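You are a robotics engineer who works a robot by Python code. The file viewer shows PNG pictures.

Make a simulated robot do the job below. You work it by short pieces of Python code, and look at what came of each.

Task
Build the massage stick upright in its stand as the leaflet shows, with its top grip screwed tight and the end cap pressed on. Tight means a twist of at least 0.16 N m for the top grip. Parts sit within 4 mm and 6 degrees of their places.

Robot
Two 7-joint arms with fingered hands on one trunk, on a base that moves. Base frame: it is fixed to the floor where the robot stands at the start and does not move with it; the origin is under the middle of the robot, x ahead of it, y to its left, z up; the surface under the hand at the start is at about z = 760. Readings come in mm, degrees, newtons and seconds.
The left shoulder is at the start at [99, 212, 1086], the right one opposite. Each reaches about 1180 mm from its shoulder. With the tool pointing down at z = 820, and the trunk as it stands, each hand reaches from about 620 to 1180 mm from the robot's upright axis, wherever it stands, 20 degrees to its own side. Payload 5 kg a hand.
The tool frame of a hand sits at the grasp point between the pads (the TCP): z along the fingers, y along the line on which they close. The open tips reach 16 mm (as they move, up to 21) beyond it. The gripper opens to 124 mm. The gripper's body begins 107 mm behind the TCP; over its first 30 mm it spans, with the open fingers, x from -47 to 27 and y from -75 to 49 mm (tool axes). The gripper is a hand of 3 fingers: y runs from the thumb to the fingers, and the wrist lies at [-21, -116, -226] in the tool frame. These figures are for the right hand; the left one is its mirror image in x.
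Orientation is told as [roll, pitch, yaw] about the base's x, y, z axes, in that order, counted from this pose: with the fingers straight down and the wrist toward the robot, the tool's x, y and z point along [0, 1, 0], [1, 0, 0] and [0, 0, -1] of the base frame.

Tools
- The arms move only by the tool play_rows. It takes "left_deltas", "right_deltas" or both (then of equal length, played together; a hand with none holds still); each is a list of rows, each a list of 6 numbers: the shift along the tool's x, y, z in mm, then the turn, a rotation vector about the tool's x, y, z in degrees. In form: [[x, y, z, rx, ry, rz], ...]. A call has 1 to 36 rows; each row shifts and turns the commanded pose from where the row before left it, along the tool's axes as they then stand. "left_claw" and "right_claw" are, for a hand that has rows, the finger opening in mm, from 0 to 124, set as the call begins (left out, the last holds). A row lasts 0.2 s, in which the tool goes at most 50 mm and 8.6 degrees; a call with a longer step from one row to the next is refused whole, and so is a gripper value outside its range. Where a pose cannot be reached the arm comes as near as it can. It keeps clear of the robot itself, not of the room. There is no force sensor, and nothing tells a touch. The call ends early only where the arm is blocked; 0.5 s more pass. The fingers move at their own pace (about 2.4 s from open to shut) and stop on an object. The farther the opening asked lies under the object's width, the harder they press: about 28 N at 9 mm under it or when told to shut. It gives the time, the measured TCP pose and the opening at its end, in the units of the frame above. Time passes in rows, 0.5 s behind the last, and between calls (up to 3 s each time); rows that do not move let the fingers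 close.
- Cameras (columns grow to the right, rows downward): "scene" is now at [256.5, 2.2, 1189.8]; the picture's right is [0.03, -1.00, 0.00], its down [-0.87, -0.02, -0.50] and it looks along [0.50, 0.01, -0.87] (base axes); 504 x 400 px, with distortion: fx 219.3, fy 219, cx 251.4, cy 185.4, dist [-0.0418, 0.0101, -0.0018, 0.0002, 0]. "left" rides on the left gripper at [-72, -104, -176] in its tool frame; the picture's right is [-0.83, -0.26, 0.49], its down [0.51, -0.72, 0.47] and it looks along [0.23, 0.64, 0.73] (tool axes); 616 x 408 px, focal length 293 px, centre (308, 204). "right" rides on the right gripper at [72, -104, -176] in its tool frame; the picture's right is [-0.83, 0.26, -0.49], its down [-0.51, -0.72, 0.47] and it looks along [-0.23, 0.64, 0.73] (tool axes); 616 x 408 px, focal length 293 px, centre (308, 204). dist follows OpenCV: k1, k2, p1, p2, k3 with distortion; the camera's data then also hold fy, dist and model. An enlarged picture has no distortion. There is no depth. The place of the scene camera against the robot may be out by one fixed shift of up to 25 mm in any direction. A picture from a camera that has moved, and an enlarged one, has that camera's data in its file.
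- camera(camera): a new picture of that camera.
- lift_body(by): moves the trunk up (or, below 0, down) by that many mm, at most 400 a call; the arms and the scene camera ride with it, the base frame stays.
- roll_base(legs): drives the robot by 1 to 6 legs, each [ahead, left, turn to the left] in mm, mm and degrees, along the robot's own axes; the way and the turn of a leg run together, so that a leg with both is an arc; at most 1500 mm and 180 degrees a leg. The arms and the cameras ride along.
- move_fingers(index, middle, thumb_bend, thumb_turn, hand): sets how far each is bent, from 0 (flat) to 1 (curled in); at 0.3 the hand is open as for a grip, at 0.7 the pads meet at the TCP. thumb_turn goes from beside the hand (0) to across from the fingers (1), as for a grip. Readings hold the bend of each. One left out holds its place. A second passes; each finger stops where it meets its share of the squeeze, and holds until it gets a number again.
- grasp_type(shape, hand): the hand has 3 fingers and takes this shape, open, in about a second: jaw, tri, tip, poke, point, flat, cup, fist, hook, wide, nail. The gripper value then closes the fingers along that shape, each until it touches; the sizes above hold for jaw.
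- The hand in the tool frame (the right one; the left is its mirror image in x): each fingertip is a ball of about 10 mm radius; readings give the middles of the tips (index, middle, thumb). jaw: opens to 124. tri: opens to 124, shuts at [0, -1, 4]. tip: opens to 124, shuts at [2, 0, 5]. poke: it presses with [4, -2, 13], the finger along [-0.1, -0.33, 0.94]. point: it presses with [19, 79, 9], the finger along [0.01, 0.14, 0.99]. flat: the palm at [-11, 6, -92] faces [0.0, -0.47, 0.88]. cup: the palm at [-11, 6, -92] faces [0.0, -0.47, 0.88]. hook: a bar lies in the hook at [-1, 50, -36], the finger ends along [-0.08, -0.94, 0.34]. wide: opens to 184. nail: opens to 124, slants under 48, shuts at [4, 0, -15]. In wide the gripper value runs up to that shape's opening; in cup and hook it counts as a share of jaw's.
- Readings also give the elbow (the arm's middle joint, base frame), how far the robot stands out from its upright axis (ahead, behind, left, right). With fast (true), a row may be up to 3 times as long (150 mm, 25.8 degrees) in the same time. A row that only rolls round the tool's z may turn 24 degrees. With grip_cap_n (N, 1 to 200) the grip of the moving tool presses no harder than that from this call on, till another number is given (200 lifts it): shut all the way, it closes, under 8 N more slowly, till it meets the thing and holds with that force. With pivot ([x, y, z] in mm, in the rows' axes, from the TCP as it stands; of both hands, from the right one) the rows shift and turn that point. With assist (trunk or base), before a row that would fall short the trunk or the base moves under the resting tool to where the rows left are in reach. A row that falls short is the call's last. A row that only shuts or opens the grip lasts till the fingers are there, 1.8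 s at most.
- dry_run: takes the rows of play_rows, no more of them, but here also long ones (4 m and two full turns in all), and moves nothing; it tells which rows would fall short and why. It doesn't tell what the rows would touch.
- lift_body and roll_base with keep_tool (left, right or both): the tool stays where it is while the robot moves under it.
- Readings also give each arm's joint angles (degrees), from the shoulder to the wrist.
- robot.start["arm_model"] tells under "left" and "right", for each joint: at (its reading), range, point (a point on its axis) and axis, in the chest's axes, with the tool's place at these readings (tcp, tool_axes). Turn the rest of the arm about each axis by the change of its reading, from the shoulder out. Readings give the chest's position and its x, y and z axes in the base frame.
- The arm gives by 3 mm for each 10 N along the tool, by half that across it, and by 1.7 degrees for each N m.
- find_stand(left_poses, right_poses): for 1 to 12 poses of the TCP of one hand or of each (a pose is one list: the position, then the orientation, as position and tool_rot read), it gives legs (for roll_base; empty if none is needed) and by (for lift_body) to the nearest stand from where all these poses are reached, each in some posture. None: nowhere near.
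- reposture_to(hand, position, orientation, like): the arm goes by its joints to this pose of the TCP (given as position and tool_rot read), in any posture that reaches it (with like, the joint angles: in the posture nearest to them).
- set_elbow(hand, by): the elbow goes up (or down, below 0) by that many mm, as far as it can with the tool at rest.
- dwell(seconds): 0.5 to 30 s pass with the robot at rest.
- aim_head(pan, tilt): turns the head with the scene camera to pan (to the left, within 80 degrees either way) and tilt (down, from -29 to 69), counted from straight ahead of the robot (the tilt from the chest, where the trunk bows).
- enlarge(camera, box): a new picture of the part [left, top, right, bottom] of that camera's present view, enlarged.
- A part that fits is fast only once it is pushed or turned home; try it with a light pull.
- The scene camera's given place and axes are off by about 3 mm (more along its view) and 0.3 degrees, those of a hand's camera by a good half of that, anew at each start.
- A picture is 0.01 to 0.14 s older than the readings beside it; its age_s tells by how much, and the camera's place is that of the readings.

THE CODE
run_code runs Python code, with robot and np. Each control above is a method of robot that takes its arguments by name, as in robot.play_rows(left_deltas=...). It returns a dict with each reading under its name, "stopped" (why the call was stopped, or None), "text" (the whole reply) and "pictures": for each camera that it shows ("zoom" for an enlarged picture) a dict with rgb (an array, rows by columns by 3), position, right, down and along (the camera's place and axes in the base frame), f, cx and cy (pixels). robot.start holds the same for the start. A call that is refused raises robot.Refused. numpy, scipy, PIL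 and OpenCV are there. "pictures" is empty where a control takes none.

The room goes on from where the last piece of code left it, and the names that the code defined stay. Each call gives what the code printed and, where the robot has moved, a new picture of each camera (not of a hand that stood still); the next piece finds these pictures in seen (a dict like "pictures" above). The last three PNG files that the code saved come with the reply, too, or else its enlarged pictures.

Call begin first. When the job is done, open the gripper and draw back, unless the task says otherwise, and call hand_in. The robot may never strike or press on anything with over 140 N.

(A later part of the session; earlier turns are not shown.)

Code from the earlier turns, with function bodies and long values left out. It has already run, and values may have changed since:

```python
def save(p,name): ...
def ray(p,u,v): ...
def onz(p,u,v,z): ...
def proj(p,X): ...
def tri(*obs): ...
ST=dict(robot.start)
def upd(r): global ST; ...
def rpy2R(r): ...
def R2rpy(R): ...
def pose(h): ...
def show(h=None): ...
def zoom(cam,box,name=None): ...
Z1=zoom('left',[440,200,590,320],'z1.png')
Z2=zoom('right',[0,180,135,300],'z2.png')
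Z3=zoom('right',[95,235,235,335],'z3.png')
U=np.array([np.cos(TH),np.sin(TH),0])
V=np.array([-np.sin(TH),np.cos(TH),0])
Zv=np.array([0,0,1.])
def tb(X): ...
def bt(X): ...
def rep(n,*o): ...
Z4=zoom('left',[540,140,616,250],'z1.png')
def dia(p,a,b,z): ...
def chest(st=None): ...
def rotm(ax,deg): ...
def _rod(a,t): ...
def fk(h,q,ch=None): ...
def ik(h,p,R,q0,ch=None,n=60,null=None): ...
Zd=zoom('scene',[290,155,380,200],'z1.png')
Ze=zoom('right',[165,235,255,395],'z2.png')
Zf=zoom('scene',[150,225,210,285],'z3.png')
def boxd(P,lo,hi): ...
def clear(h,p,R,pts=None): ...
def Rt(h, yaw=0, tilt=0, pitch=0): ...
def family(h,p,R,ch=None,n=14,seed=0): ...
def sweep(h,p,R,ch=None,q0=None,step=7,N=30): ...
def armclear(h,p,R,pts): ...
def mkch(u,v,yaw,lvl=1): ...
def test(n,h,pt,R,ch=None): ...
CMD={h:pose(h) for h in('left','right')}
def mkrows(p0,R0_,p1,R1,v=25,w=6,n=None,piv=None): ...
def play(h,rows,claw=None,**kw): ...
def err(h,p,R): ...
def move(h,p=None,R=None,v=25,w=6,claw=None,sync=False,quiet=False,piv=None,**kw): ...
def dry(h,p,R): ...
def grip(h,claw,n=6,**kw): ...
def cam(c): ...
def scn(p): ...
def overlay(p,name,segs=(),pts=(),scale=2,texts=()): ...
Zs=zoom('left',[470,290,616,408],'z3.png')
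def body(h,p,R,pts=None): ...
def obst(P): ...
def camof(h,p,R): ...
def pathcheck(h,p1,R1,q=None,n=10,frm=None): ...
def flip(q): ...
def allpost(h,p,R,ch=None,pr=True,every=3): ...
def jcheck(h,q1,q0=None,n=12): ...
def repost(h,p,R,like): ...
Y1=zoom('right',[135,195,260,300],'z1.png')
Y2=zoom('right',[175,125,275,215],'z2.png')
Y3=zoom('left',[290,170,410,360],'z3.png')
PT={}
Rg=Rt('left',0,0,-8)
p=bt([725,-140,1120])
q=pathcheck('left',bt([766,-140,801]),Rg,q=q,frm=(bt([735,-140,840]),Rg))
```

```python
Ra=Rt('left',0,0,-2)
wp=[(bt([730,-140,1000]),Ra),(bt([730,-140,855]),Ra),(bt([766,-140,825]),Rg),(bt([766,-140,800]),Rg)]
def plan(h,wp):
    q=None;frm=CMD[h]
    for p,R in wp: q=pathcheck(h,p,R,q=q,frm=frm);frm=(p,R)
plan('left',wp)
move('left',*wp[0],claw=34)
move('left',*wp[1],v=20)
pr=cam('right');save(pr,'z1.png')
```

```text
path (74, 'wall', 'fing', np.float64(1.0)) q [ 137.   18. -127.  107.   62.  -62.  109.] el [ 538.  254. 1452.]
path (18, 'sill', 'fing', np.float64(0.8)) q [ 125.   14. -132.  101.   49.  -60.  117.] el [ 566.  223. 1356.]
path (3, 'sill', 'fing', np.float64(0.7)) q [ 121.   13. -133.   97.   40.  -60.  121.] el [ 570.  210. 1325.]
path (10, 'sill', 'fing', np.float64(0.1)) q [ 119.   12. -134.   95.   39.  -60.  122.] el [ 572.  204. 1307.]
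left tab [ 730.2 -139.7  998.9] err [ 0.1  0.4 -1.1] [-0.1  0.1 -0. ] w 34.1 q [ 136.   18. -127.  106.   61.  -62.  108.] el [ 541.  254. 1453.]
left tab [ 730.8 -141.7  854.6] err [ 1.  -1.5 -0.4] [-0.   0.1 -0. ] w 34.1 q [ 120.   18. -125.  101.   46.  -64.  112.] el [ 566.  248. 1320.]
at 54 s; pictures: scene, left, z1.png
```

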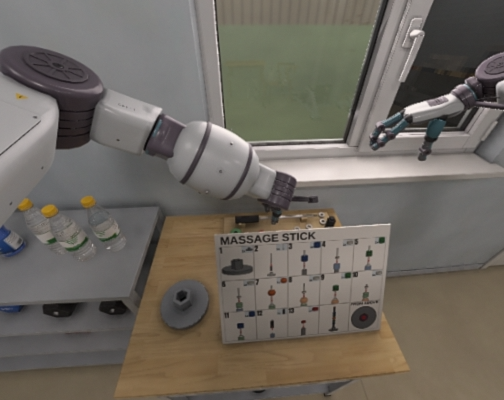

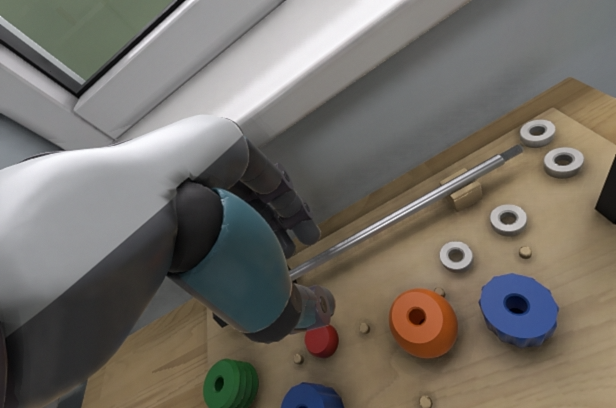

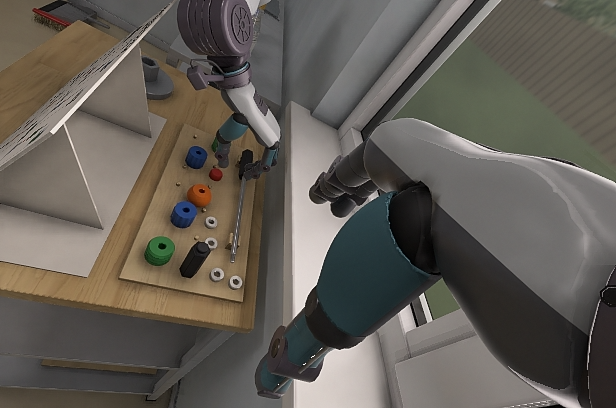

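```python
r=upd(robot.set_elbow(hand='left',by=50));show('left')
Rg=Rt('left',0,0,-7)
wp=[(bt([738,-140,826]),Rt('left',0,0,-3)),(bt([766,-140,818]),Rg),(bt([766,-140,800]),Rg)]
plan('left',wp)
move('left',*wp[0],v=12)
move('left',*wp[1],v=8)
Yr=zoom('right',[150,0,320,200],'z1.png')
Yl=zoom('left',[250,130,600,360],'z2.png')
p,R=pose('left')
overlay(Yl,'z2.png',[(bt([766,-100,797]),bt([766,-325,797]),(0,255,0))],[(p+R@np.array(t),(255,0,0)) for t in ST['left_fingertips']],scale=1.5)
```

```text
left [743.1, -29.5, 855.3] [-0.1, -1.9, 8.7] w 34.1 q [126.1, 12.9, -133.9, 101.0, 49.6, -58.0, 118.7] el [526.4, 292.2, 1367.7]
t 55.1 stopped None base [-1.6, 0.9, -0.0] chest [42.1, 1.3, 1292.3] [0.921, 0.0, -0.3896]
path (16, 'sill', 'fing', np.float64(0.2)) q [ 123.   12. -135.   99.   46.  -58.  120.] el [ 568.  205. 1345.]
path (12, 'sill', 'knuckle', np.float64(1.0)) q [ 122.   11. -136.   96.   42.  -58.  122.] el [ 569.  199. 1332.]
path (12, 'sill', 'knuckle', np.float64(0.1)) q [ 120.   11. -136.   94.   41.  -58.  123.] el [ 571.  195. 1318.]
left tab [ 736.5 -141.1  825.6] err [-1.3 -1.3 -0.4] [ 0.   0.4 -0.1] w 34.1 q [ 120.   15. -130.   98.   45.  -61.  116.] el [ 569.  223. 1321.]
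left tab [ 765.4 -140.6  816.3] err [-0.5 -0.7 -1.7] [ 0.2  0.2 -0.1] w 33.8 q [ 114.   17. -124.   95.   38.  -64.  113.] el [ 568.  245. 1273.]
at 58 s; pictures: scene, left, z1.png, z2.png
```

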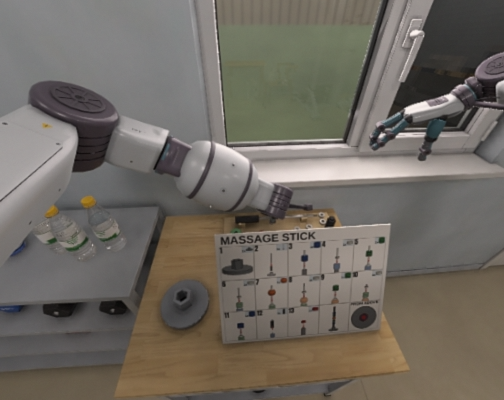

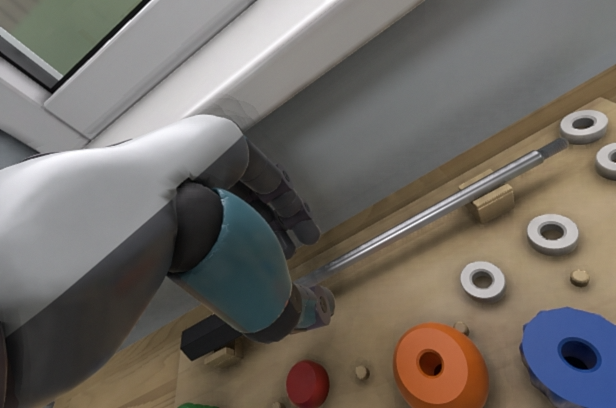

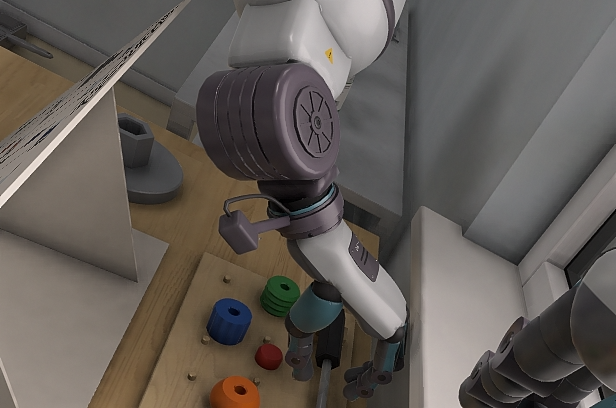

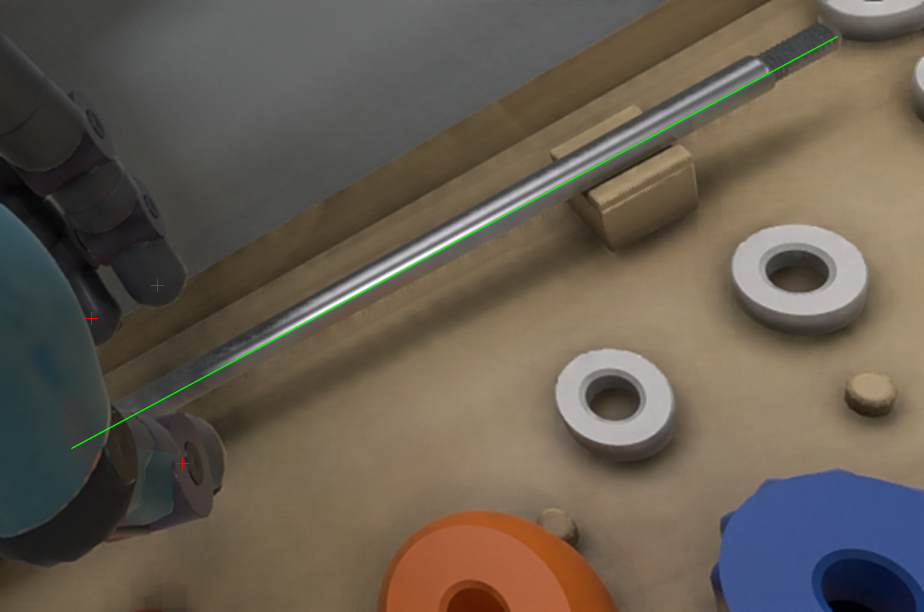

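```python
def now(h):
    p,R=pose(h);pts=fk(h,ST[h+'_joint angles'])[2];print('clear',clear(h,p,R,pts)[:3],'elz',ST[h+'_elbow'][2])
now('left')
r=upd(robot.set_elbow(hand='left',by=90));now('left')
move('left',bt([766.5,-140,800]),v=9,claw=22);now('left')
grip('left',0,n=3,grip_cap_n=28);now('left');show('left')
Yl=zoom('left',[230,170,400,340],'z2.png')
Yr=zoom('right',[205,140,285,230],'z1.png')
```

```text
clear [(12, 'sill', 'knuckle'), (41, 'leaf', 'fore'), (42, 'wall', 'fing')] elz 1272.9
clear [(13, 'sill', 'knuckle'), (42, 'wall', 'fing'), (46, 'leaf', 'wrist')] elz 1360.8
left tab [ 764.5 -141.9  799.6] err [-1.7 -2.2 -0.4] [ 0.1  0.3 -0.1] w 21.9 q [ 122.   10. -138.   94.   42.  -56.  124.] el [ 566.  187. 1327.]
clear [(13, 'sill', 'knuckle'), (43, 'wall', 'fing'), (46, 'leaf', 'fore')] elz 1327.3
left width 2.8 [0.69, 0.7, 0.68, 1.0] [[-14.3, 8.1, 5.2], [14.4, 10.8, 3.8], [-1.9, -12.8, 3.1]]
clear [(11, 'sill', 'knuckle'), (42, 'wall', 'fing'), (47, 'leaf', 'fore')] elz 1325.7
left [778.3, -22.1, 799.2] [0.1, -6.6, 8.9] w 2.8 q [121.5, 9.8, -137.7, 94.3, 41.7, -56.6, 124.2] el [535.6, 268.4, 1325.7]
t 61.5 stopped None base [-1.7, 0.8, -0.0] chest [42.7, -0.4, 1291.2] [0.9197, 0.0, -0.3927]
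at 62 s; pictures: scene, left, z2.png, z1.png
```

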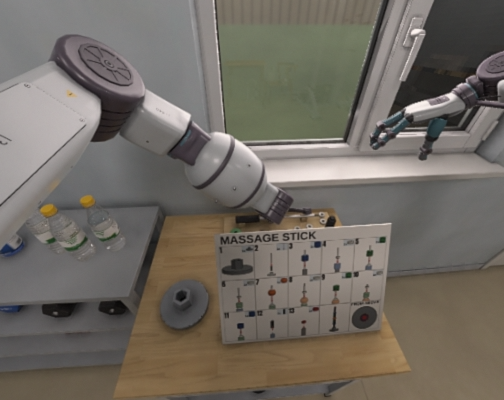

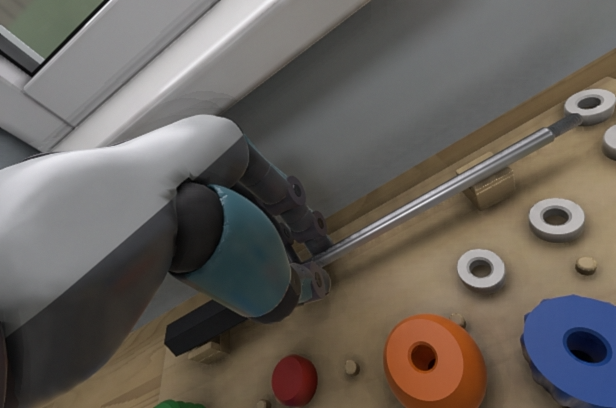

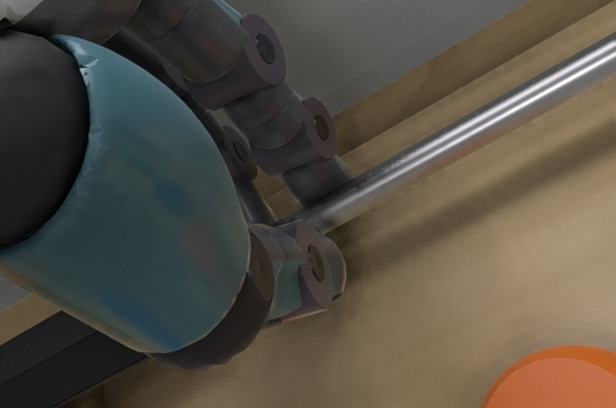

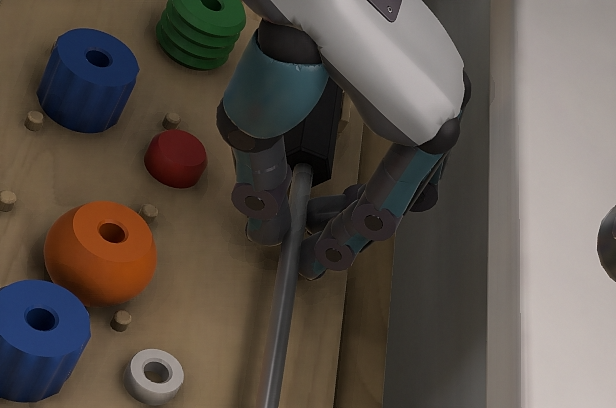

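```python
Yl2=zoom('left',[500,80,616,180],'z2.png')
Yr2=zoom('right',[205,215,265,275],'z1.png')
Yl3=zoom('left',[150,280,270,380],'z3.png')
```

```text
at 62 s; pictures: z2.png, z1.png, z3.png
```

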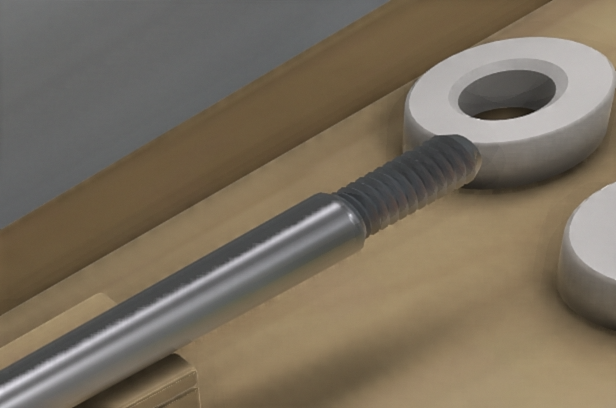

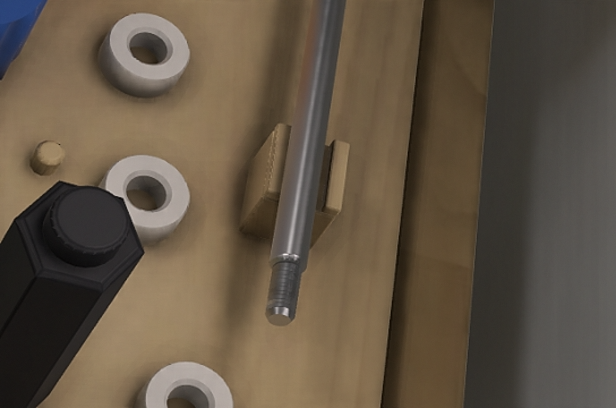

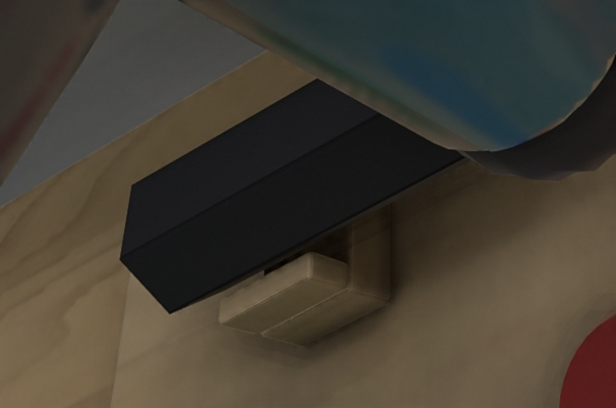

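```python
p,R=pose('left')
X=rep('tip',(Yl2,468,158),(Yr2,280,317));print(R.T@(X-p))
X=rep('shoulder',(Yl2,347,221),(Yr2,288,262));print(R.T@(X-p))
print('junction',tb(onz(Yr,302,170,805)), tb(onz(Yr,302,170,797)))
Yr3=zoom('right',[225,140,265,185],'z1.png')
```

```text
tip [ 803.1 -208.   800.9] tab [ 762.4 -327.1  800.9] [0.0, 0.0]
[-187.5   -4.    -2.5]
shoulder [ 800.4 -191.9  801.8] tab [ 762.2 -310.7  801.8] [0.1, 0.1]
[-171.1   -4.1   -3.4]
junction [ 761.1 -110.3  805. ] [ 763.5 -101.4  797. ]
at 62 s; pictures: z1.png
```

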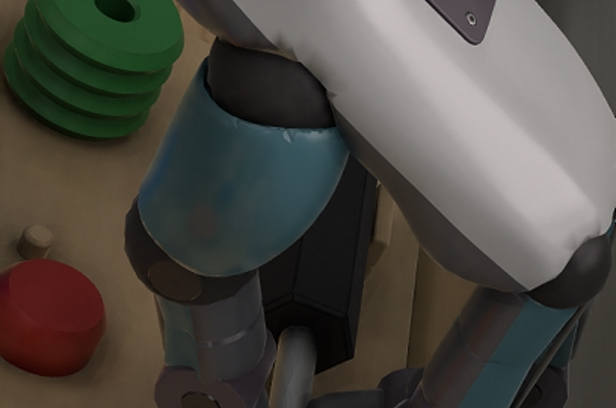

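```python
move('left',bt([769.5,-139,797]),v=3)
for c in (6,12,20,40): grip('left',c,n=2)
now('left')
Yl2=zoom('left',[500,80,616,180],'z2.png')
Yr2=zoom('right',[205,215,265,275],'z1.png')
Yl3=zoom('left',[150,280,270,380],'z3.png')
```

```text
left tab [ 767.8 -141.   798.5] err [-1.4 -2.2  1.5] [0.  0.4 0.2] w 2.6 q [ 119.   12. -134.   94.   40.  -58.  121.] el [ 569.  200. 1309.]
left width 5.0 [0.68, 0.69, 0.67, 1.0] [[-15.1, 9.2, 6.4], [14.1, 11.7, 3.1], [-2.6, -15.7, 4.2]]
left width 12.8 [0.66, 0.67, 0.66, 1.0] [[-9.7, 16.0, 4.8], [15.1, 14.5, 4.2], [-1.1, -17.0, 4.2]]
left width 19.1 [0.63, 0.64, 0.64, 1.0] [[-8.5, 20.5, 5.2], [15.0, 18.6, 3.7], [0.1, -21.3, 3.8]]
left width 38.3 [0.57, 0.57, 0.59, 1.0] [[-8.4, 28.5, 4.9], [16.3, 29.6, 4.8], [-0.1, -30.7, 3.7]]
clear [(9, 'sill', 'knuckle'), (39, 'wall', 'fing'), (43, 'leaf', 'fore')] elz 1310.4
at 66 s; pictures: scene, left, z2.png, z1.png, z3.png
```

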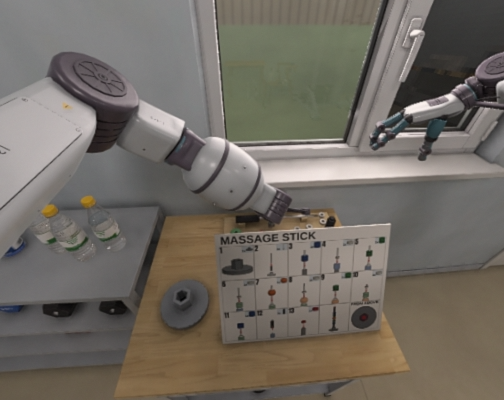

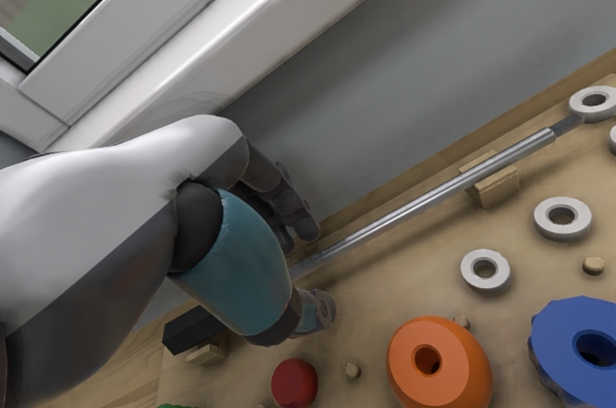

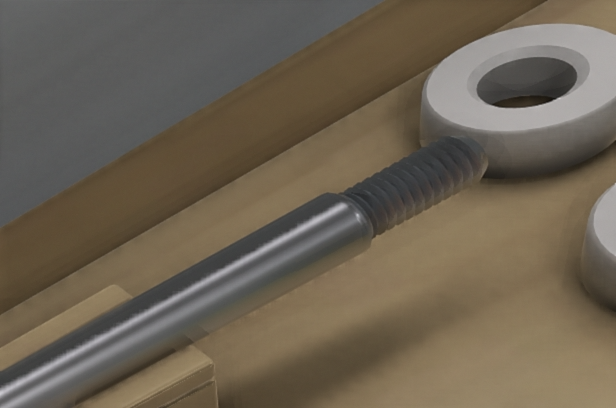

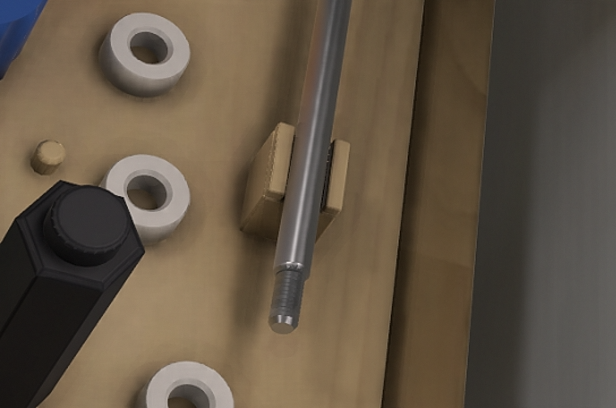

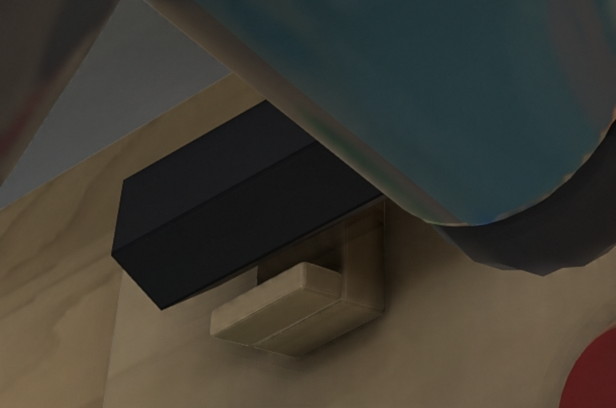

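```python
def resync(h):
    CMD[h]=pose(h)
r=upd(robot.set_elbow(hand='left',by=50));resync('left')
Rg=Rt('left',0,-12,-8)
plan('left',[(bt([766,-84,804]),Rg)])
move('left',bt([766,-84,804]),Rg,v=15,w=3,claw=43)
now('left')
Yl=zoom('left',[200,170,420,340],'z2.png')
Yr=zoom('right',[210,125,290,205],'z1.png')
```

```text
path (9, 'sill', 'knuckle', np.float64(0.1)) q [ 126.    5. -146.   96.   48.  -59.  121.] el [ 560.  153. 1365.]
left tab [764.5 -83.  803.9] err [-1.6  0.8 -0.1] [ 0.  -0.4  0.2] w 41.8 q [ 124.    8. -143.   96.   46.  -62.  119.] el [ 563.  175. 1352.]
clear [(16, 'sill', 'knuckle'), (40, 'leaf', 'wrist'), (45, 'wall', 'fing')] elz 1351.9
at 69 s; pictures: scene, left, z2.png, z1.png
```

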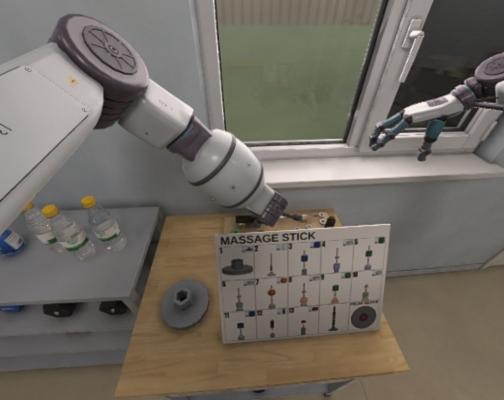

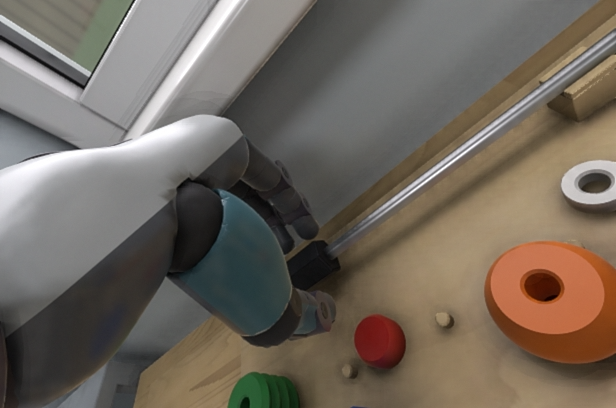

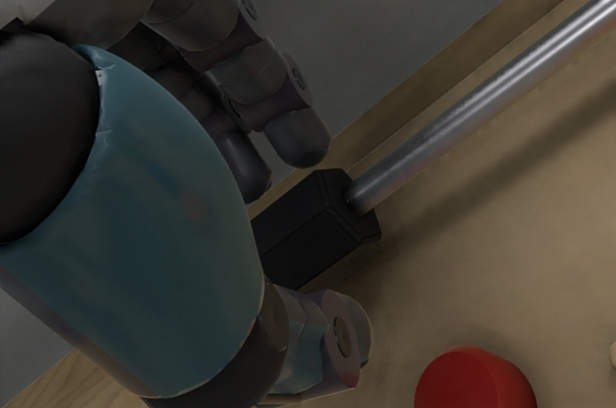

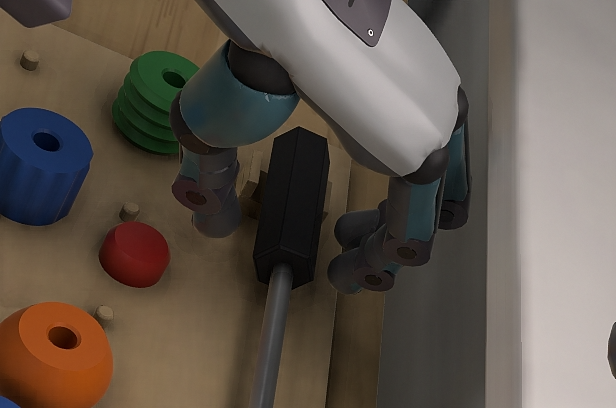

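```python
def tips(h):
    p,R=pose(h);return np.array([tb(p+R@np.array(t)) for t in ST[h+'_fingertips']])
X=rep('junction',(Yl,351,199),(Yr,282,271));print(tips('left'))
def nudge(h,d,**kw): return move(h,CMD[h][0]+bt(d),**kw)
tgt=np.array([766,-79,801.])
nudge('left',tgt-tb(pose('left')[0]),v=4)
print(tips('left'))
grip('left',0,n=3,grip_cap_n=200);print(tips('left'));now('left')
Yl=zoom('left',[200,170,420,340],'z2.png')
Yr=zoom('right',[210,125,290,205],'z1.png')
```

```text
junction [774.   17.3 796.5] tab [ 767.7 -100.   796.5] [1.5, 1.5]
[[795.9 -92.1 802.5]
 [795.5 -67.1 806.4]
 [733.3 -81.1 795.3]]
left tab [766.6 -79.9 800.7] err [-0.8 -0.  -0.4] [ 0.  -0.3  0.2] w 41.8 q [ 123.   10. -140.   96.   44.  -64.  116.] el [ 570.  192. 1336.]
[[798.  -89.  799.3]
 [797.6 -64.  803.2]
 [735.4 -78.  792.1]]
left width 23.6 [0.62, 0.63, 0.63, 1.0] [[-9.4, 21.7, 4.3], [14.8, 19.7, 5.0], [0.7, -20.9, 2.9]]
[[788.9 -88.7 798. ]
 [786.9 -64.8 802. ]
 [746.5 -78.  795.4]]
clear [(14, 'sill', 'knuckle'), (42, 'wall', 'fing'), (43, 'leaf', 'fore')] elz 1336.4
at 72 s; pictures: scene, left, z2.png, z1.png
```

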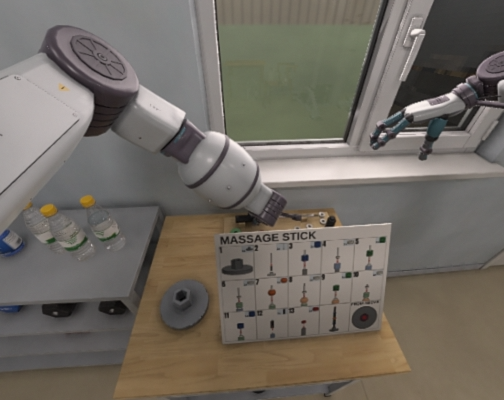

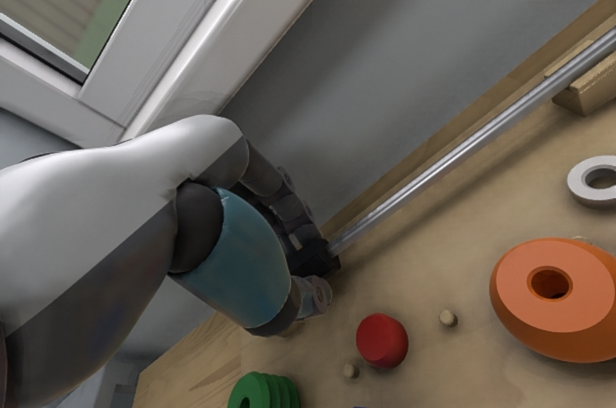

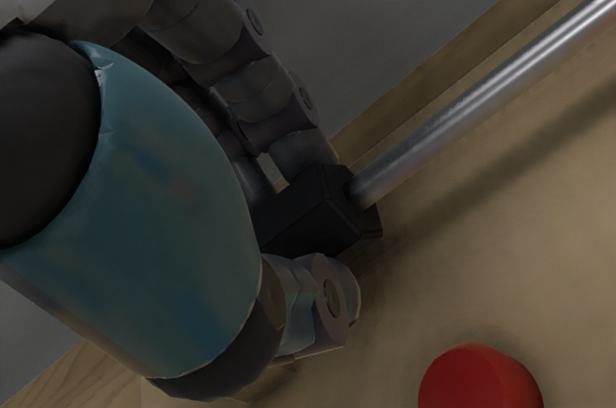

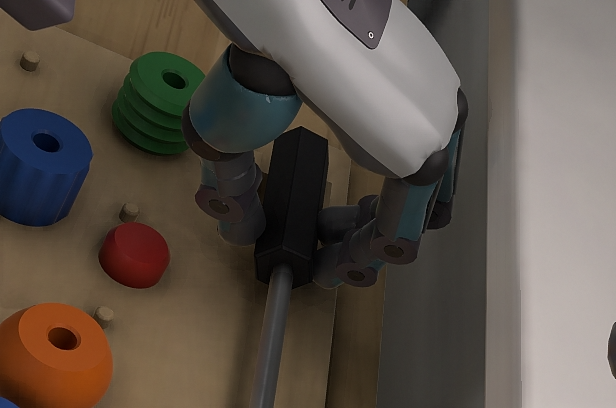

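```python
nudge('left',[-2,0,18],v=6);now('left')
Yl=zoom('left',[250,0,616,300],'z2.png')
Yr=zoom('right',[190,120,290,280],'z1.png')
p,R=pose('left')
c=tb(p)
overlay(Yr,'z1.png',[(bt([c[0],-100,c[2]-4]),bt([c[0],-325,c[2]-4]),(0,255,0))],scale=1.5)
overlay(Yl,'z2.png',[(bt([c[0],-100,c[2]-4]),bt([c[0],-325,c[2]-4]),(0,255,0))],scale=1.5)
```

```text
left tab [765.  -80.8 818.3] err [-0.4 -0.9 -0.8] [ 0.1 -0.3  0.2] w 22.2 q [ 119.   15. -133.   97.   42.  -68.  111.] el [ 569.  225. 1316.]
clear [(12, 'sill', 'fing'), (40, 'leaf', 'wrist'), (44, 'wall', 'fing')] elz 1316.2
at 73 s; pictures: scene, left, z1.png, z2.png
```

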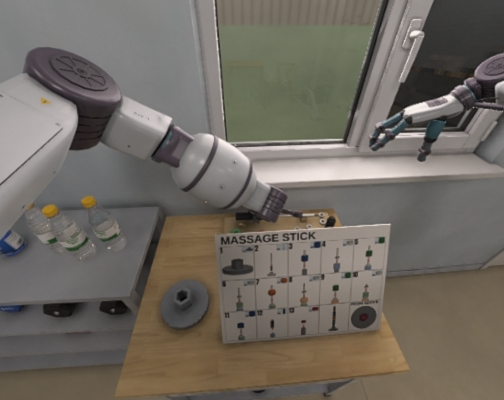

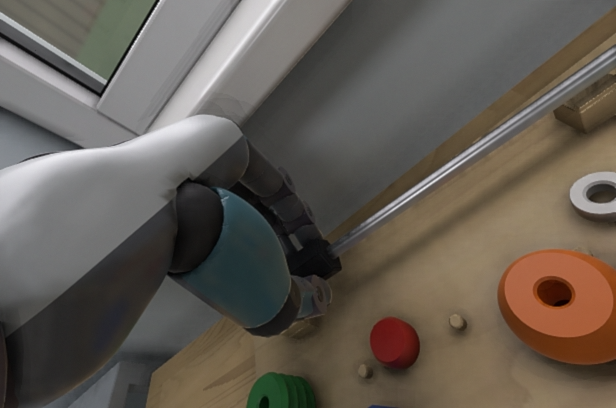

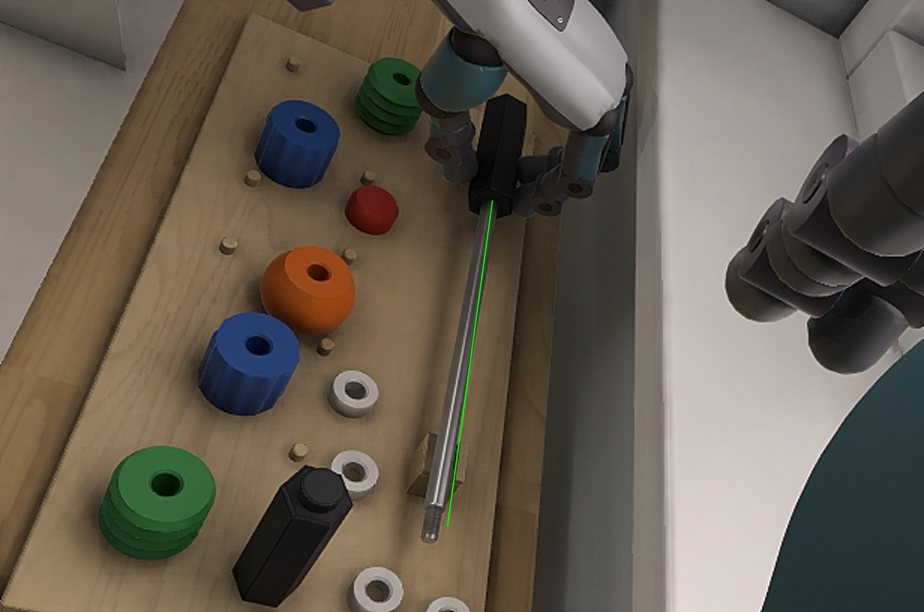

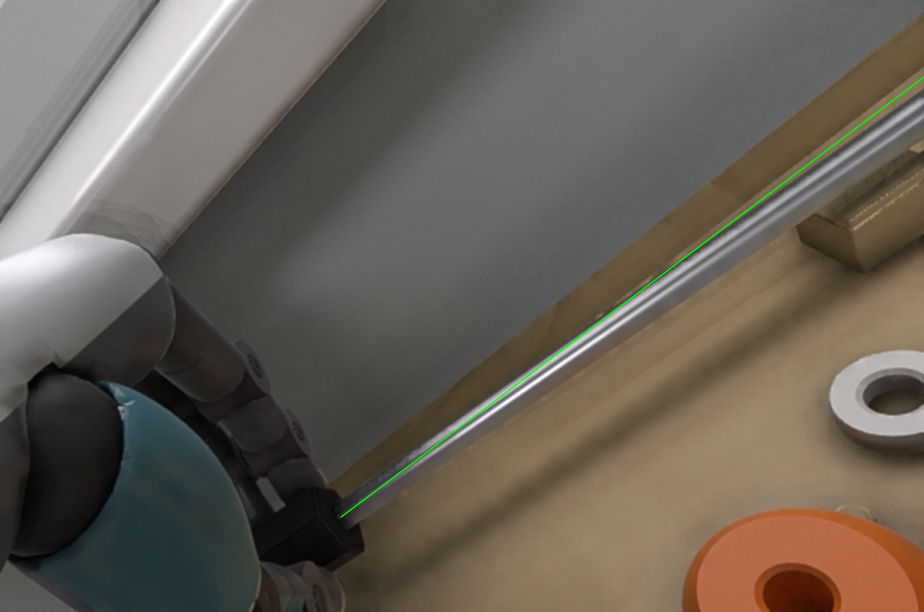

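```python
r=upd(robot.set_elbow(hand='left',by=40));resync('left')
wp=[(bt([748,-80,832]),Rt('left',0,-6,-6)),(bt([732,-75,865]),Rt('left',0,0,-4)),(bt([725,-50,990]),Rt('left',0,15,-4))]
plan('left',wp)
move('left',*wp[0],v=8,w=2);now('left')
move('left',*wp[1],v=12,w=2);now('left')
move('left',*wp[2],v=20,w=3);now('left')
save(cam('right'),'z1.png')
```

```text
path (8, 'sill', 'fing', np.float64(0.5)) q [ 126.   13. -140.  102.   44.  -60.  120.] el [ 564.  219. 1368.]
path (8, 'sill', 'fing', np.float64(0.1)) q [ 129.   19. -138.  107.   44.  -57.  122.] el [ 556.  262. 1390.]
path (18, 'sill', 'fing', np.float64(0.1)) q [ 139.   33. -135.  117.   42.  -49.  123.] el [ 507.  381. 1445.]
left tab [747.8 -82.3 831.5] err [ 0.1 -2.3 -0.5] [ 0.2 -0.1 -0.3] w 22.3 q [ 122.   18. -134.  102.   42.  -64.  115.] el [ 566.  249. 1336.]
clear [(9, 'sill', 'fing'), (33, 'leaf', 'wrist'), (59, 'wall', 'fing')] elz 1336.2
left tab [730.5 -75.8 865. ] err [-1.3 -1.   0. ] [ 0.1  0.  -0.3] w 22.3 q [ 120.   26. -125.  108.   41.  -66.  111.] el [ 557.  321. 1319.]
clear [(19, 'sill', 'fing'), (42, 'leaf', 'cam'), (75, 'wall', 'fing')] elz 1319.2
left tab [725.7 -51.7 990.5] err [ 1.  -1.5  0.5] [-0.1  0.1 -0.2] w 22.3 q [ 127.   40. -119.  117.   43.  -58.  112.] el [ 506.  426. 1362.]
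clear [(79, 'wall', 'fing'), (96, 'sill', 'fing'), (126, 'leaf', 'thumb')] elz 1362.3
at 79 s; pictures: scene, left, z1.png
```

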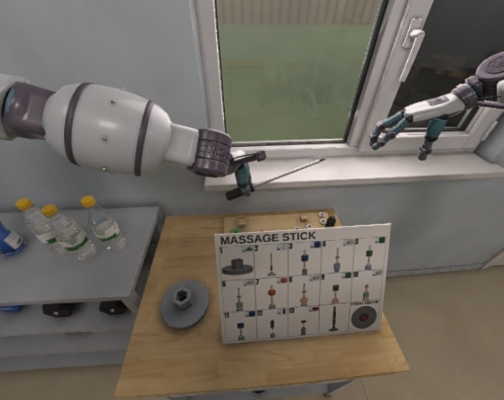

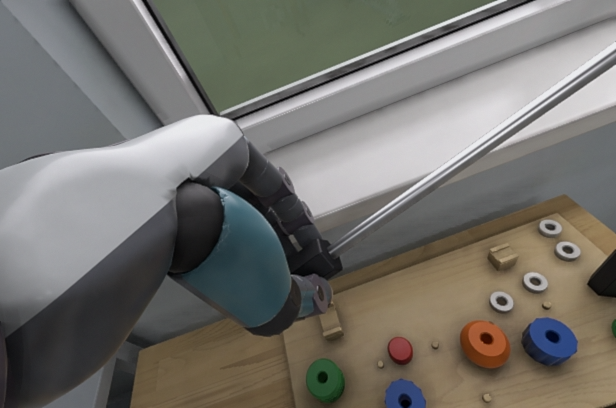

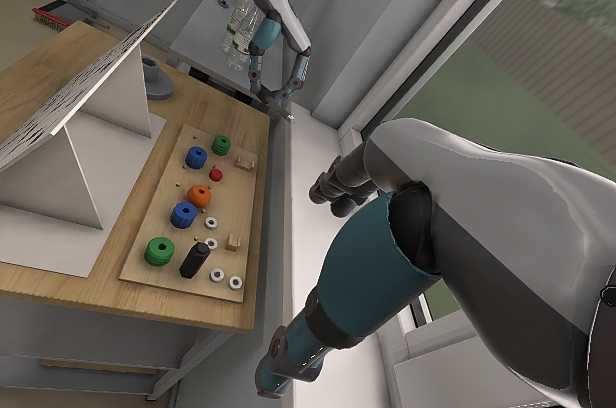

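```python
def hexfit(p,px,z):
    P=np.array([tb(onz(p,u,v,z)) for u,v in px]);c=P.mean(0);d=P-c
    a=np.degrees(np.angle(np.mean(np.exp(6j*np.arctan2(d[:,1],d[:,0])))))/6
    return c,round(a,1),np.linalg.norm(d,axis=1)
print(hexfit(Zs,[(343,191),(392,221),(400,269),(358,290),(309,263),(302,215)],814))
print(hexfit(Zs,[(338,171),(415,211),(430,287),(362,313),(284,270),(275,200)],814))
print(hexfit(scn(Zf),[(211,139),(247,152),(246,190),(211,214),(173,199),(175,164)],814))
print(hexfit(scn(Zf),[(213,123),(263,141),(261,196),(209,232),(156,211),(159,159)],814))
def Rins(d,n,ang):
    d=d/np.linalg.norm(d);n=n-d*(n@d);n/=np.linalg.norm(n)
    N=bt([np.cos(np.radians(ang)),np.sin(np.radians(ang)),0])
    return np.stack([Zv,N,np.cross(Zv,N)],1)@np.stack([d,n,np.cross(d,n)],1).T
dT=Rg.T@(-V);nT=Rg.T@U;print(dT*100,nT*100)
for ang in(-10,20,35,50,80):
    R=Rins(dT,nT,ang);print(ang,'wrist',tb(R@[21,-116,-226]));test('ins','left',[484,142,845],R)
```

```text
(array([483.7, 142.6, 814. ]), np.float64(3.2), array([18.6, 17.6, 16.4, 17.5, 18.1, 16.5]))
(array([484. , 142.5, 814. ]), np.float64(2.6), array([26.1, 27.1, 26.2, 25.4, 27.5, 26. ]))
(array([484., 141., 814.]), np.float64(1.9), array([17.7, 17.7, 18.2, 17.6, 17.5, 18. ]))
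(array([483.8, 141.1, 814. ]), np.float64(1.6), array([25.5, 25.8, 25.9, 25.4, 25.4, 26. ]))
[-97.8   2.9 -20.6] [-0.  99.  13.9]
-10 wrist [-108.1  229.7   22.6]
ins left (40, 'cart', 'hand') | arm best (120, 'table') [ -9.  56.  -8. 118. 161. -19. -43.] elz [(1033, 120), (992, 114), (930, 103), (861, 61), (821, 21), (822, 6)]
20 wrist [-208.5  144.9   22.6]
ins left (45, 'table', 'wrist') | arm best (82, 'table') [-18.  34.  -3. 129. -63.  -7. 169.] elz [(962, 82), (951, 81), (947, 81), (943, 81), (939, 80), (932, 80), (906, 78), (873, 74)]
35 wrist [-238.9   86.    22.6]
ins left (54, 'table', 'wrist') | arm best (95, 'table') [-19.   9.   3. 131. -16.  -8. 107.] elz [(950, 93), (923, 94), (914, 94), (909, 95), (906, 95), (902, 94), (898, 94)]
50 wrist [-253.    21.3   22.6]
ins left (61, 'table', 'wrist') | arm best (105, 'table') [-20.  -8.   2. 132. -50. -11. 128.] elz [(934, 95), (910, 101), (907, 104), (911, 105), (914, 105), (917, 105), (920, 105)]
80 wrist [-229.7 -108.1   22.6]
ins left (45, 'leaf', 'thumb') | arm best (90, 'table') [-16. -19.  -9. 127. -98. -41. 163.] elz [(878, 49), (855, 73), (860, 81), (898, 88)]
at 79 s; pictures: none, as the robot has not moved
```

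```python
Ri=Rins(dT,nT,32)
wp=[(bt([660,110,1060]),Rt('left',10,55,-4)),(bt([540,160,1030]),Ri),(bt([484,142,930]),Ri),(bt([484,142,845]),Ri)]
plan('left',wp)
r=upd(robot.aim_head(pan=80,tilt=50));save(r['pictures']['scene'],'z1.png')
r=upd(robot.aim_head(pan=-80,tilt=50));save(r['pictures']['scene'],'z2.png')
r=upd(robot.aim_head(pan=25,tilt=45))
```

```text
path (87, 'wall', 'fing', np.float64(0.1)) q [ 116.   80. -112.  134.   15.  -31.  138.] el [ 276.  641. 1278.]
  ik fail at 0.6000000000000001 8.07548837831174 0.9761977820038972
  ik fail at 0.7000000000000001 14.37667524809142 1.786707897641248
  ik fail at 0.8 19.507924926943918 2.5023204981547673
  ik fail at 0.9 23.48186593281081 3.113801220955543
  ik fail at 1.0 26.360069085219642 3.6128147676032136
path (112, 'leaf', 'thumb', np.float64(0.4)) q [ -8.  62.  -9. 143. -43. -43. 171.] el [  69.  628. 1071.]
  ik fail at 0.1 23.990712871383007 3.3148449791060037
  ik fail at 0.2 21.411982540645283 2.9806905472547593
  ik fail at 0.30000000000000004 18.633955048873357 2.6117543229632254
  ik fail at 0.4 15.666185290324222 2.2095044451791646
  ik fail at 0.5 12.517699729324464 1.7754492012289498
  ik fail at 0.6000000000000001 9.197001456245419 1.3111157961567927
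  ik fail at 0.7000000000000001 5.712082878851881 0.8180328575019005
  ik fail at 0.8 2.0704431272121324 0.2977163735273572
path (111, 'leaf', 'thumb', np.float64(1.0)) q [-15.  53. -17. 142. -58. -44. 171.] el [  -5.  594. 1029.]
path (52, 'table', 'wrist', np.float64(1.0)) q [-18.  34. -10. 131. -68. -25. 171.] el [-100.  495.  959.]
Traceback (most recent call last):
  File "code38", line 5, in <module>
    r=upd(robot.aim_head(pan=80,tilt=50));save(r['pictures']['scene'],'z1.png')
                                               ~~~~~~~~~~~~~^^^^^^^^^
KeyError: 'scene'
at 81 s; pictures: scene
```

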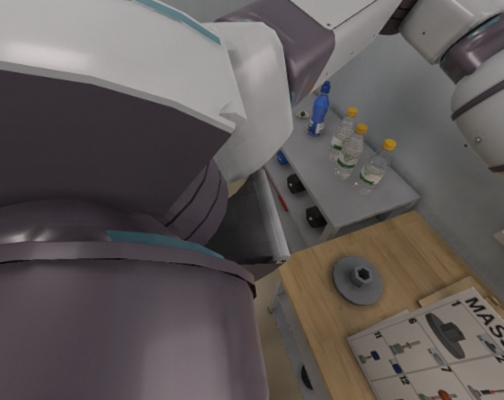

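```python
r=upd(robot.aim_head(pan=25,tilt=45))
move('left',bt([670,120,1040]),Rt('left',10,45,-4),v=18,w=3.5);now('left')
p,R=CMD['left']
f=sweep('left',p,R,q0=ST['left_joint angles'])
for q,pts in f[::3]:
    print(q.round(),tb(pts[3]).round(),armclear('left',p,R,pts))
for q,pts in f[::6]:
    q=pathcheck('left',bt([570,175,965]),Ri,q=q,n=6)
    q=pathcheck('left',bt([484,142,925]),Ri,q=q,frm=(bt([570,175,965]),Ri),n=3);print()
```

```text
left tab [ 671.1  119.5 1042.3] err [ 1.2 -0.4  2.3] [-0.   0.  -0.3] w 21.9 q [ 126.   77. -119.  133.   27.  -37.  125.] el [ 299.  633. 1290.]
clear [(132, 'leaf', 'thumb'), (140, 'wall', 'fing'), (156, 'bottles', 'flange')] elz 1289.6
[ 147.   73. -143.  133.   19.  -34.  138.] [ 311.  622. 1344.] (175, 'bottles')
[ 135.   76. -129.  133.   24.  -36.  130.] [ 302.  630. 1310.] (170, 'bottles')
[ 122.   78. -114.  133.   27.  -38.  124.] [ 295.  635. 1283.] (166, 'bottles')
[108.  79. -99. 133.  29. -39. 120.] [ 289.  637. 1261.] (163, 'bottles')
[ 94.  79. -84. 133.  31. -41. 116.] [ 284.  638. 1240.] (160, 'bottles')
[ 80.  78. -69. 133.  33. -42. 112.] [ 278.  638. 1217.] (158, 'bottles')
[ 67.  76. -54. 133.  35. -44. 107.] [ 272.  636. 1191.] (155, 'bottles')
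[ 54.  73. -39. 133.  37. -47. 102.] [ 264.  630. 1155.] (151, 'bottles')
[ 43.  67. -25. 133.  40. -52.  94.] [ 254.  616. 1102.] (147, 'bottles')
[ 36.  58. -13. 133.  42. -59.  84.] [ 242.  582. 1030.] (143, 'bottles')
[ 33.  46.  -4. 133.  42. -68.  73.] [232. 522. 952.] (144, 'bottles')
[ 32.  32.   3. 133.  40. -77.  62.] [229. 440. 886.] (142, 'table')
path (118, 'leaf', 'thumb', np.float64(0.33)) q [ -5.  61. -12. 140. -43. -43. 170.] el [  73.  623. 1054.]
path (110, 'leaf', 'thumb', np.float64(1.0)) q [-15.  53. -17. 142. -59. -44. 171.] el [  -5.  594. 1024.]

path (118, 'leaf', 'thumb', np.float64(0.33)) q [ -5.  61. -12. 140. -43. -43. 170.] el [  73.  623. 1054.]
path (110, 'leaf', 'thumb', np.float64(1.0)) q [-15.  53. -17. 142. -59. -44. 171.] el [  -5.  594. 1024.]

path (118, 'leaf', 'thumb', np.float64(0.33)) q [ -5.  61. -12. 140. -43. -43. 170.] el [  73.  623. 1054.]
path (110, 'leaf', 'thumb', np.float64(1.0)) q [-15.  53. -17. 142. -59. -44. 171.] el [  -5.  594. 1024.]

path (118, 'leaf', 'thumb', np.float64(0.33)) q [ -5.  61. -12. 140. -43. -43. 170.] el [  73.  623. 1054.]
path (110, 'leaf', 'thumb', np.float64(1.0)) q [-15.  53. -17. 142. -59. -44. 171.] el [  -5.  594. 1024.]

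path (118, 'leaf', 'thumb', np.float64(0.33)) q [ -9.  36.   3. 140. -17. -29. 130.] el [-38. 504. 932.]
path (110, 'leaf', 'thumb', np.float64(1.0)) q [-20.  24.   0. 142. -28. -20. 127.] el [-149.  431.  936.]

path (118, 'leaf', 'thumb', np.float64(0.33)) q [ -6.  15.  12. 140.  19. -30.  82.] el [-80. 355. 859.]
path (110, 'leaf', 'thumb', np.float64(1.0)) q [-19.   9.   7. 142.  15. -18.  78.] el [-183.  320.  906.]
at 85 s; pictures: scene, left
```

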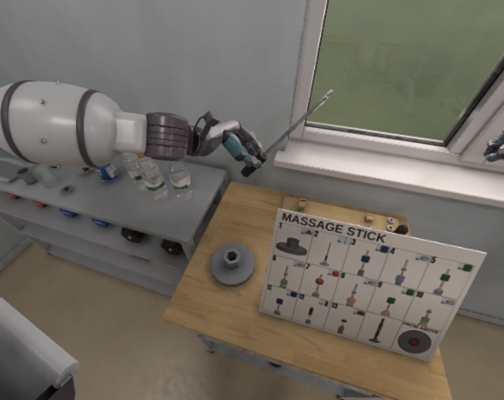

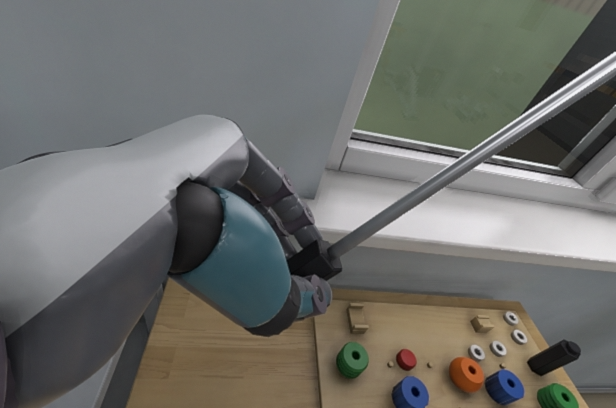

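```python
r=upd(robot.set_elbow(hand='left',by=-300));now('left')
r=upd(robot.roll_base(legs=[[-130,0,0]]));show();resync('left');resync('right')
wp=[(bt([484,150,940]),Ri),(bt([484,142,845]),Ri)]
plan('left',wp)
dry('left',*wp[0])
```

```text
clear [(131, 'leaf', 'thumb'), (140, 'wall', 'fing'), (141, 'bottles', 'fore')] elz 992.5
left [515.5, 219.9, 1040.0] [-45.1, -2.8, 21.2] w 21.8 q [34.0, 51.8, -8.5, 132.7, 42.5, -63.2, 78.3] el [20.2, 584.1, 991.5]
right [667.6, -382.2, 1099.6] [0.0, -9.7, 83.8] w 123.8 q [103.4, 54.2, -68.9, 66.5, -56.2, 84.6, 108.2] el [234.6, -578.1, 1237.2]
t 91.7 stopped None base [-130.1, -3.1, 0.1] chest [-86.2, 1.5, 1287.5] [0.9164, 0.0, -0.4002]
path (121, 'leaf', 'thumb', np.float64(1.0)) q [  1.  15.   3. 134.   6. -29.  91.] el [-158.  367.  840.]
path (52, 'table', 'wrist', np.float64(1.0)) q [ -1.  12.   1. 123.   3. -17.  90.] el [-179.  346.  839.]
every row is in reach
left fingertips at the last pose, as now bent (base frame): [[472.0, 232.0, 949.0], [468.0, 236.0, 925.0], [443.0, 204.0, 939.0]]
at 92 s; pictures: scene, right, left
```

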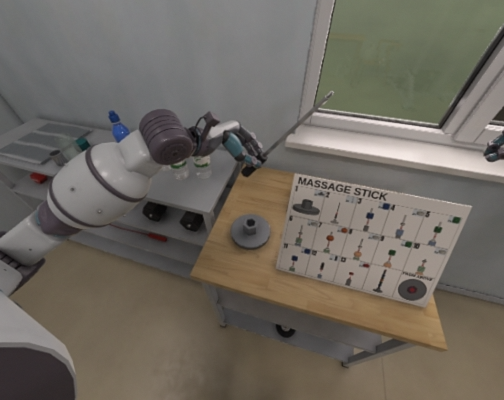

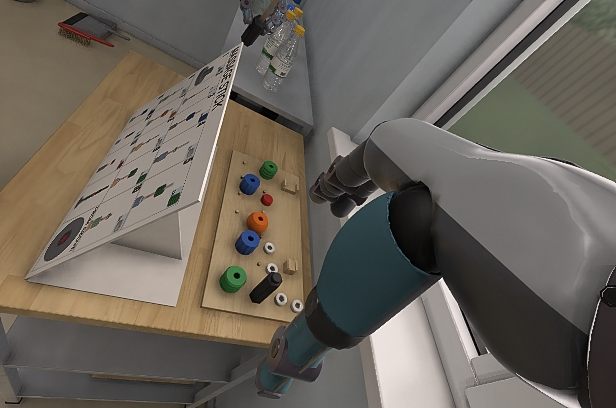

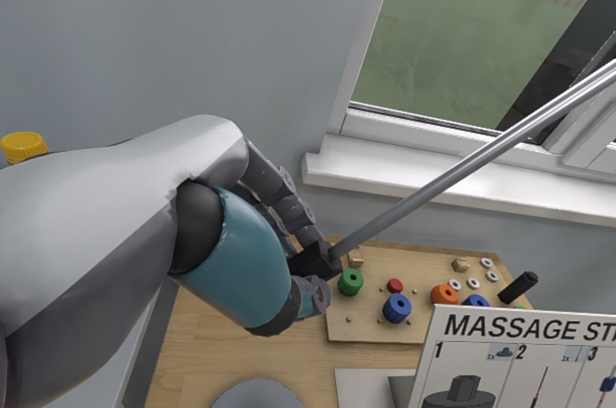

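```python
move('left',bt([484,142,925]),Ri,v=15,w=3.5);now('left')
def lookat(h,cpos,tgt,px,roll):
    c=camof(h,np.zeros(3),np.eye(3));d=c['right']*(px[0]-308)/293+c['down']*(px[1]-204)/293+c['along'];d/=np.linalg.norm(d)
    w=tgt-cpos;w=w/np.linalg.norm(w)
    a=np.cross(d,c['down']);a/=np.linalg.norm(a);b=np.cross(w,-Zv);b/=np.linalg.norm(b)
    R=rotm(w,roll)@np.stack([w,b,np.cross(w,b)],1)@np.stack([d,a,np.cross(d,a)],1).T
    return cpos-R@c['position'],R
for cp in([230,-200,960],[300,-250,1050]):
  for roll in(-30,0,30,60):
    p,R=lookat('right',bt(cp),bt([484,142,930]),(130,200),roll)
    print(cp,roll,tb(p),R2rpy(R),'wrist',tb(p+R@[-21,-116,-226]))
    pathcheck('right',p,R)
```

```text
left tab [482.5 143.  924.7] err [-1.7  0.7 -0.3] [-0.2  0.  -0.2] w 21.8 q [  1.  14.   2. 132.   5. -28.  90.] el [-165.  357.  835.]
clear [(112, 'leaf', 'thumb'), (128, 'table', 'wrist'), (130, 'cart', 'knuckle')] elz 834.8
[230, -200, 960] -30 [ 433.4 -125.1  962. ] [  0.8 -60.1  47.6] wrist [ 251.4 -303.2  973.9]
path (30, 'leaf', 'thumb', np.float64(0.4)) q [ 25.  49. -29. 127. -30.   3.  73.] el [-115. -550.  952.]
[230, -200, 960] 0 [ 424.  -123.5  900.8] [ 42.  -43.2  12.2] wrist [ 244.8 -301.8  933.5]
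path (-7, 'leaf', 'fing', np.float64(0.7)) q [ 25.  51. -35. 124. -28.  -3.  98.] el [-115. -558.  962.]
[230, -200, 960] 30 [ 391.4 -103.6  852.1] [ 61.4 -18.1  -0.1] wrist [ 222.9 -288.4  901.5]
path (-14, 'leaf', 'fing', np.float64(0.8)) q [ 29.  55. -47. 123. -29.  -8. 128.] el [-102. -577.  984.]
[230, -200, 960] 60 [344.3 -70.7 828.9] [74.5  8.8 -3.3] wrist [ 191.7 -266.5  886.5]
path (-15, 'leaf', 'knuckle', np.float64(0.5)) q [ 39.  59. -65. 125. -32. -13. 161.] el [ -69. -599. 1017.]
[300, -250, 1050] -30 [ 483.1 -139.2 1015.9] [ -3.5 -48.9  62.6] wrist [ 343.2 -343.1 1077.5]
path (32, 'leaf', 'thumb', np.float64(0.6)) q [ 65.  63. -60. 122. -45.   6. 107.] el [  10. -633. 1107.]
[300, -250, 1050] 0 [ 468.4 -150.3  956.8] [ 31.3 -35.3  30.5] wrist [ 333.1 -350.3 1038.5]
path (-12, 'leaf', 'fing', np.float64(0.9)) q [ 77.  66. -80. 121. -52.  -1. 143.] el [  21. -644. 1148.]
[300, -250, 1050] 30 [ 428.4 -146.   909.8] [ 51.  -12.5  14.1] wrist [ 306.3 -347.2 1007.6]
path (-14, 'leaf', 'fing', np.float64(0.7)) q [  97.   66. -108.  122.  -50.   -7.  171.] el [  47. -649. 1202.]
[300, -250, 1050] 60 [ 373.9 -127.2  887.4] [63.8 13.4  6. ] wrist [ 270.1 -334.7  993.1]
path (-14, 'leaf', 'fing', np.float64(0.6)) q [ 102.   66. -119.  126.  -22.   -7.  171.] el [  53. -649. 1217.]
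at 95 s; pictures: scene, left
```

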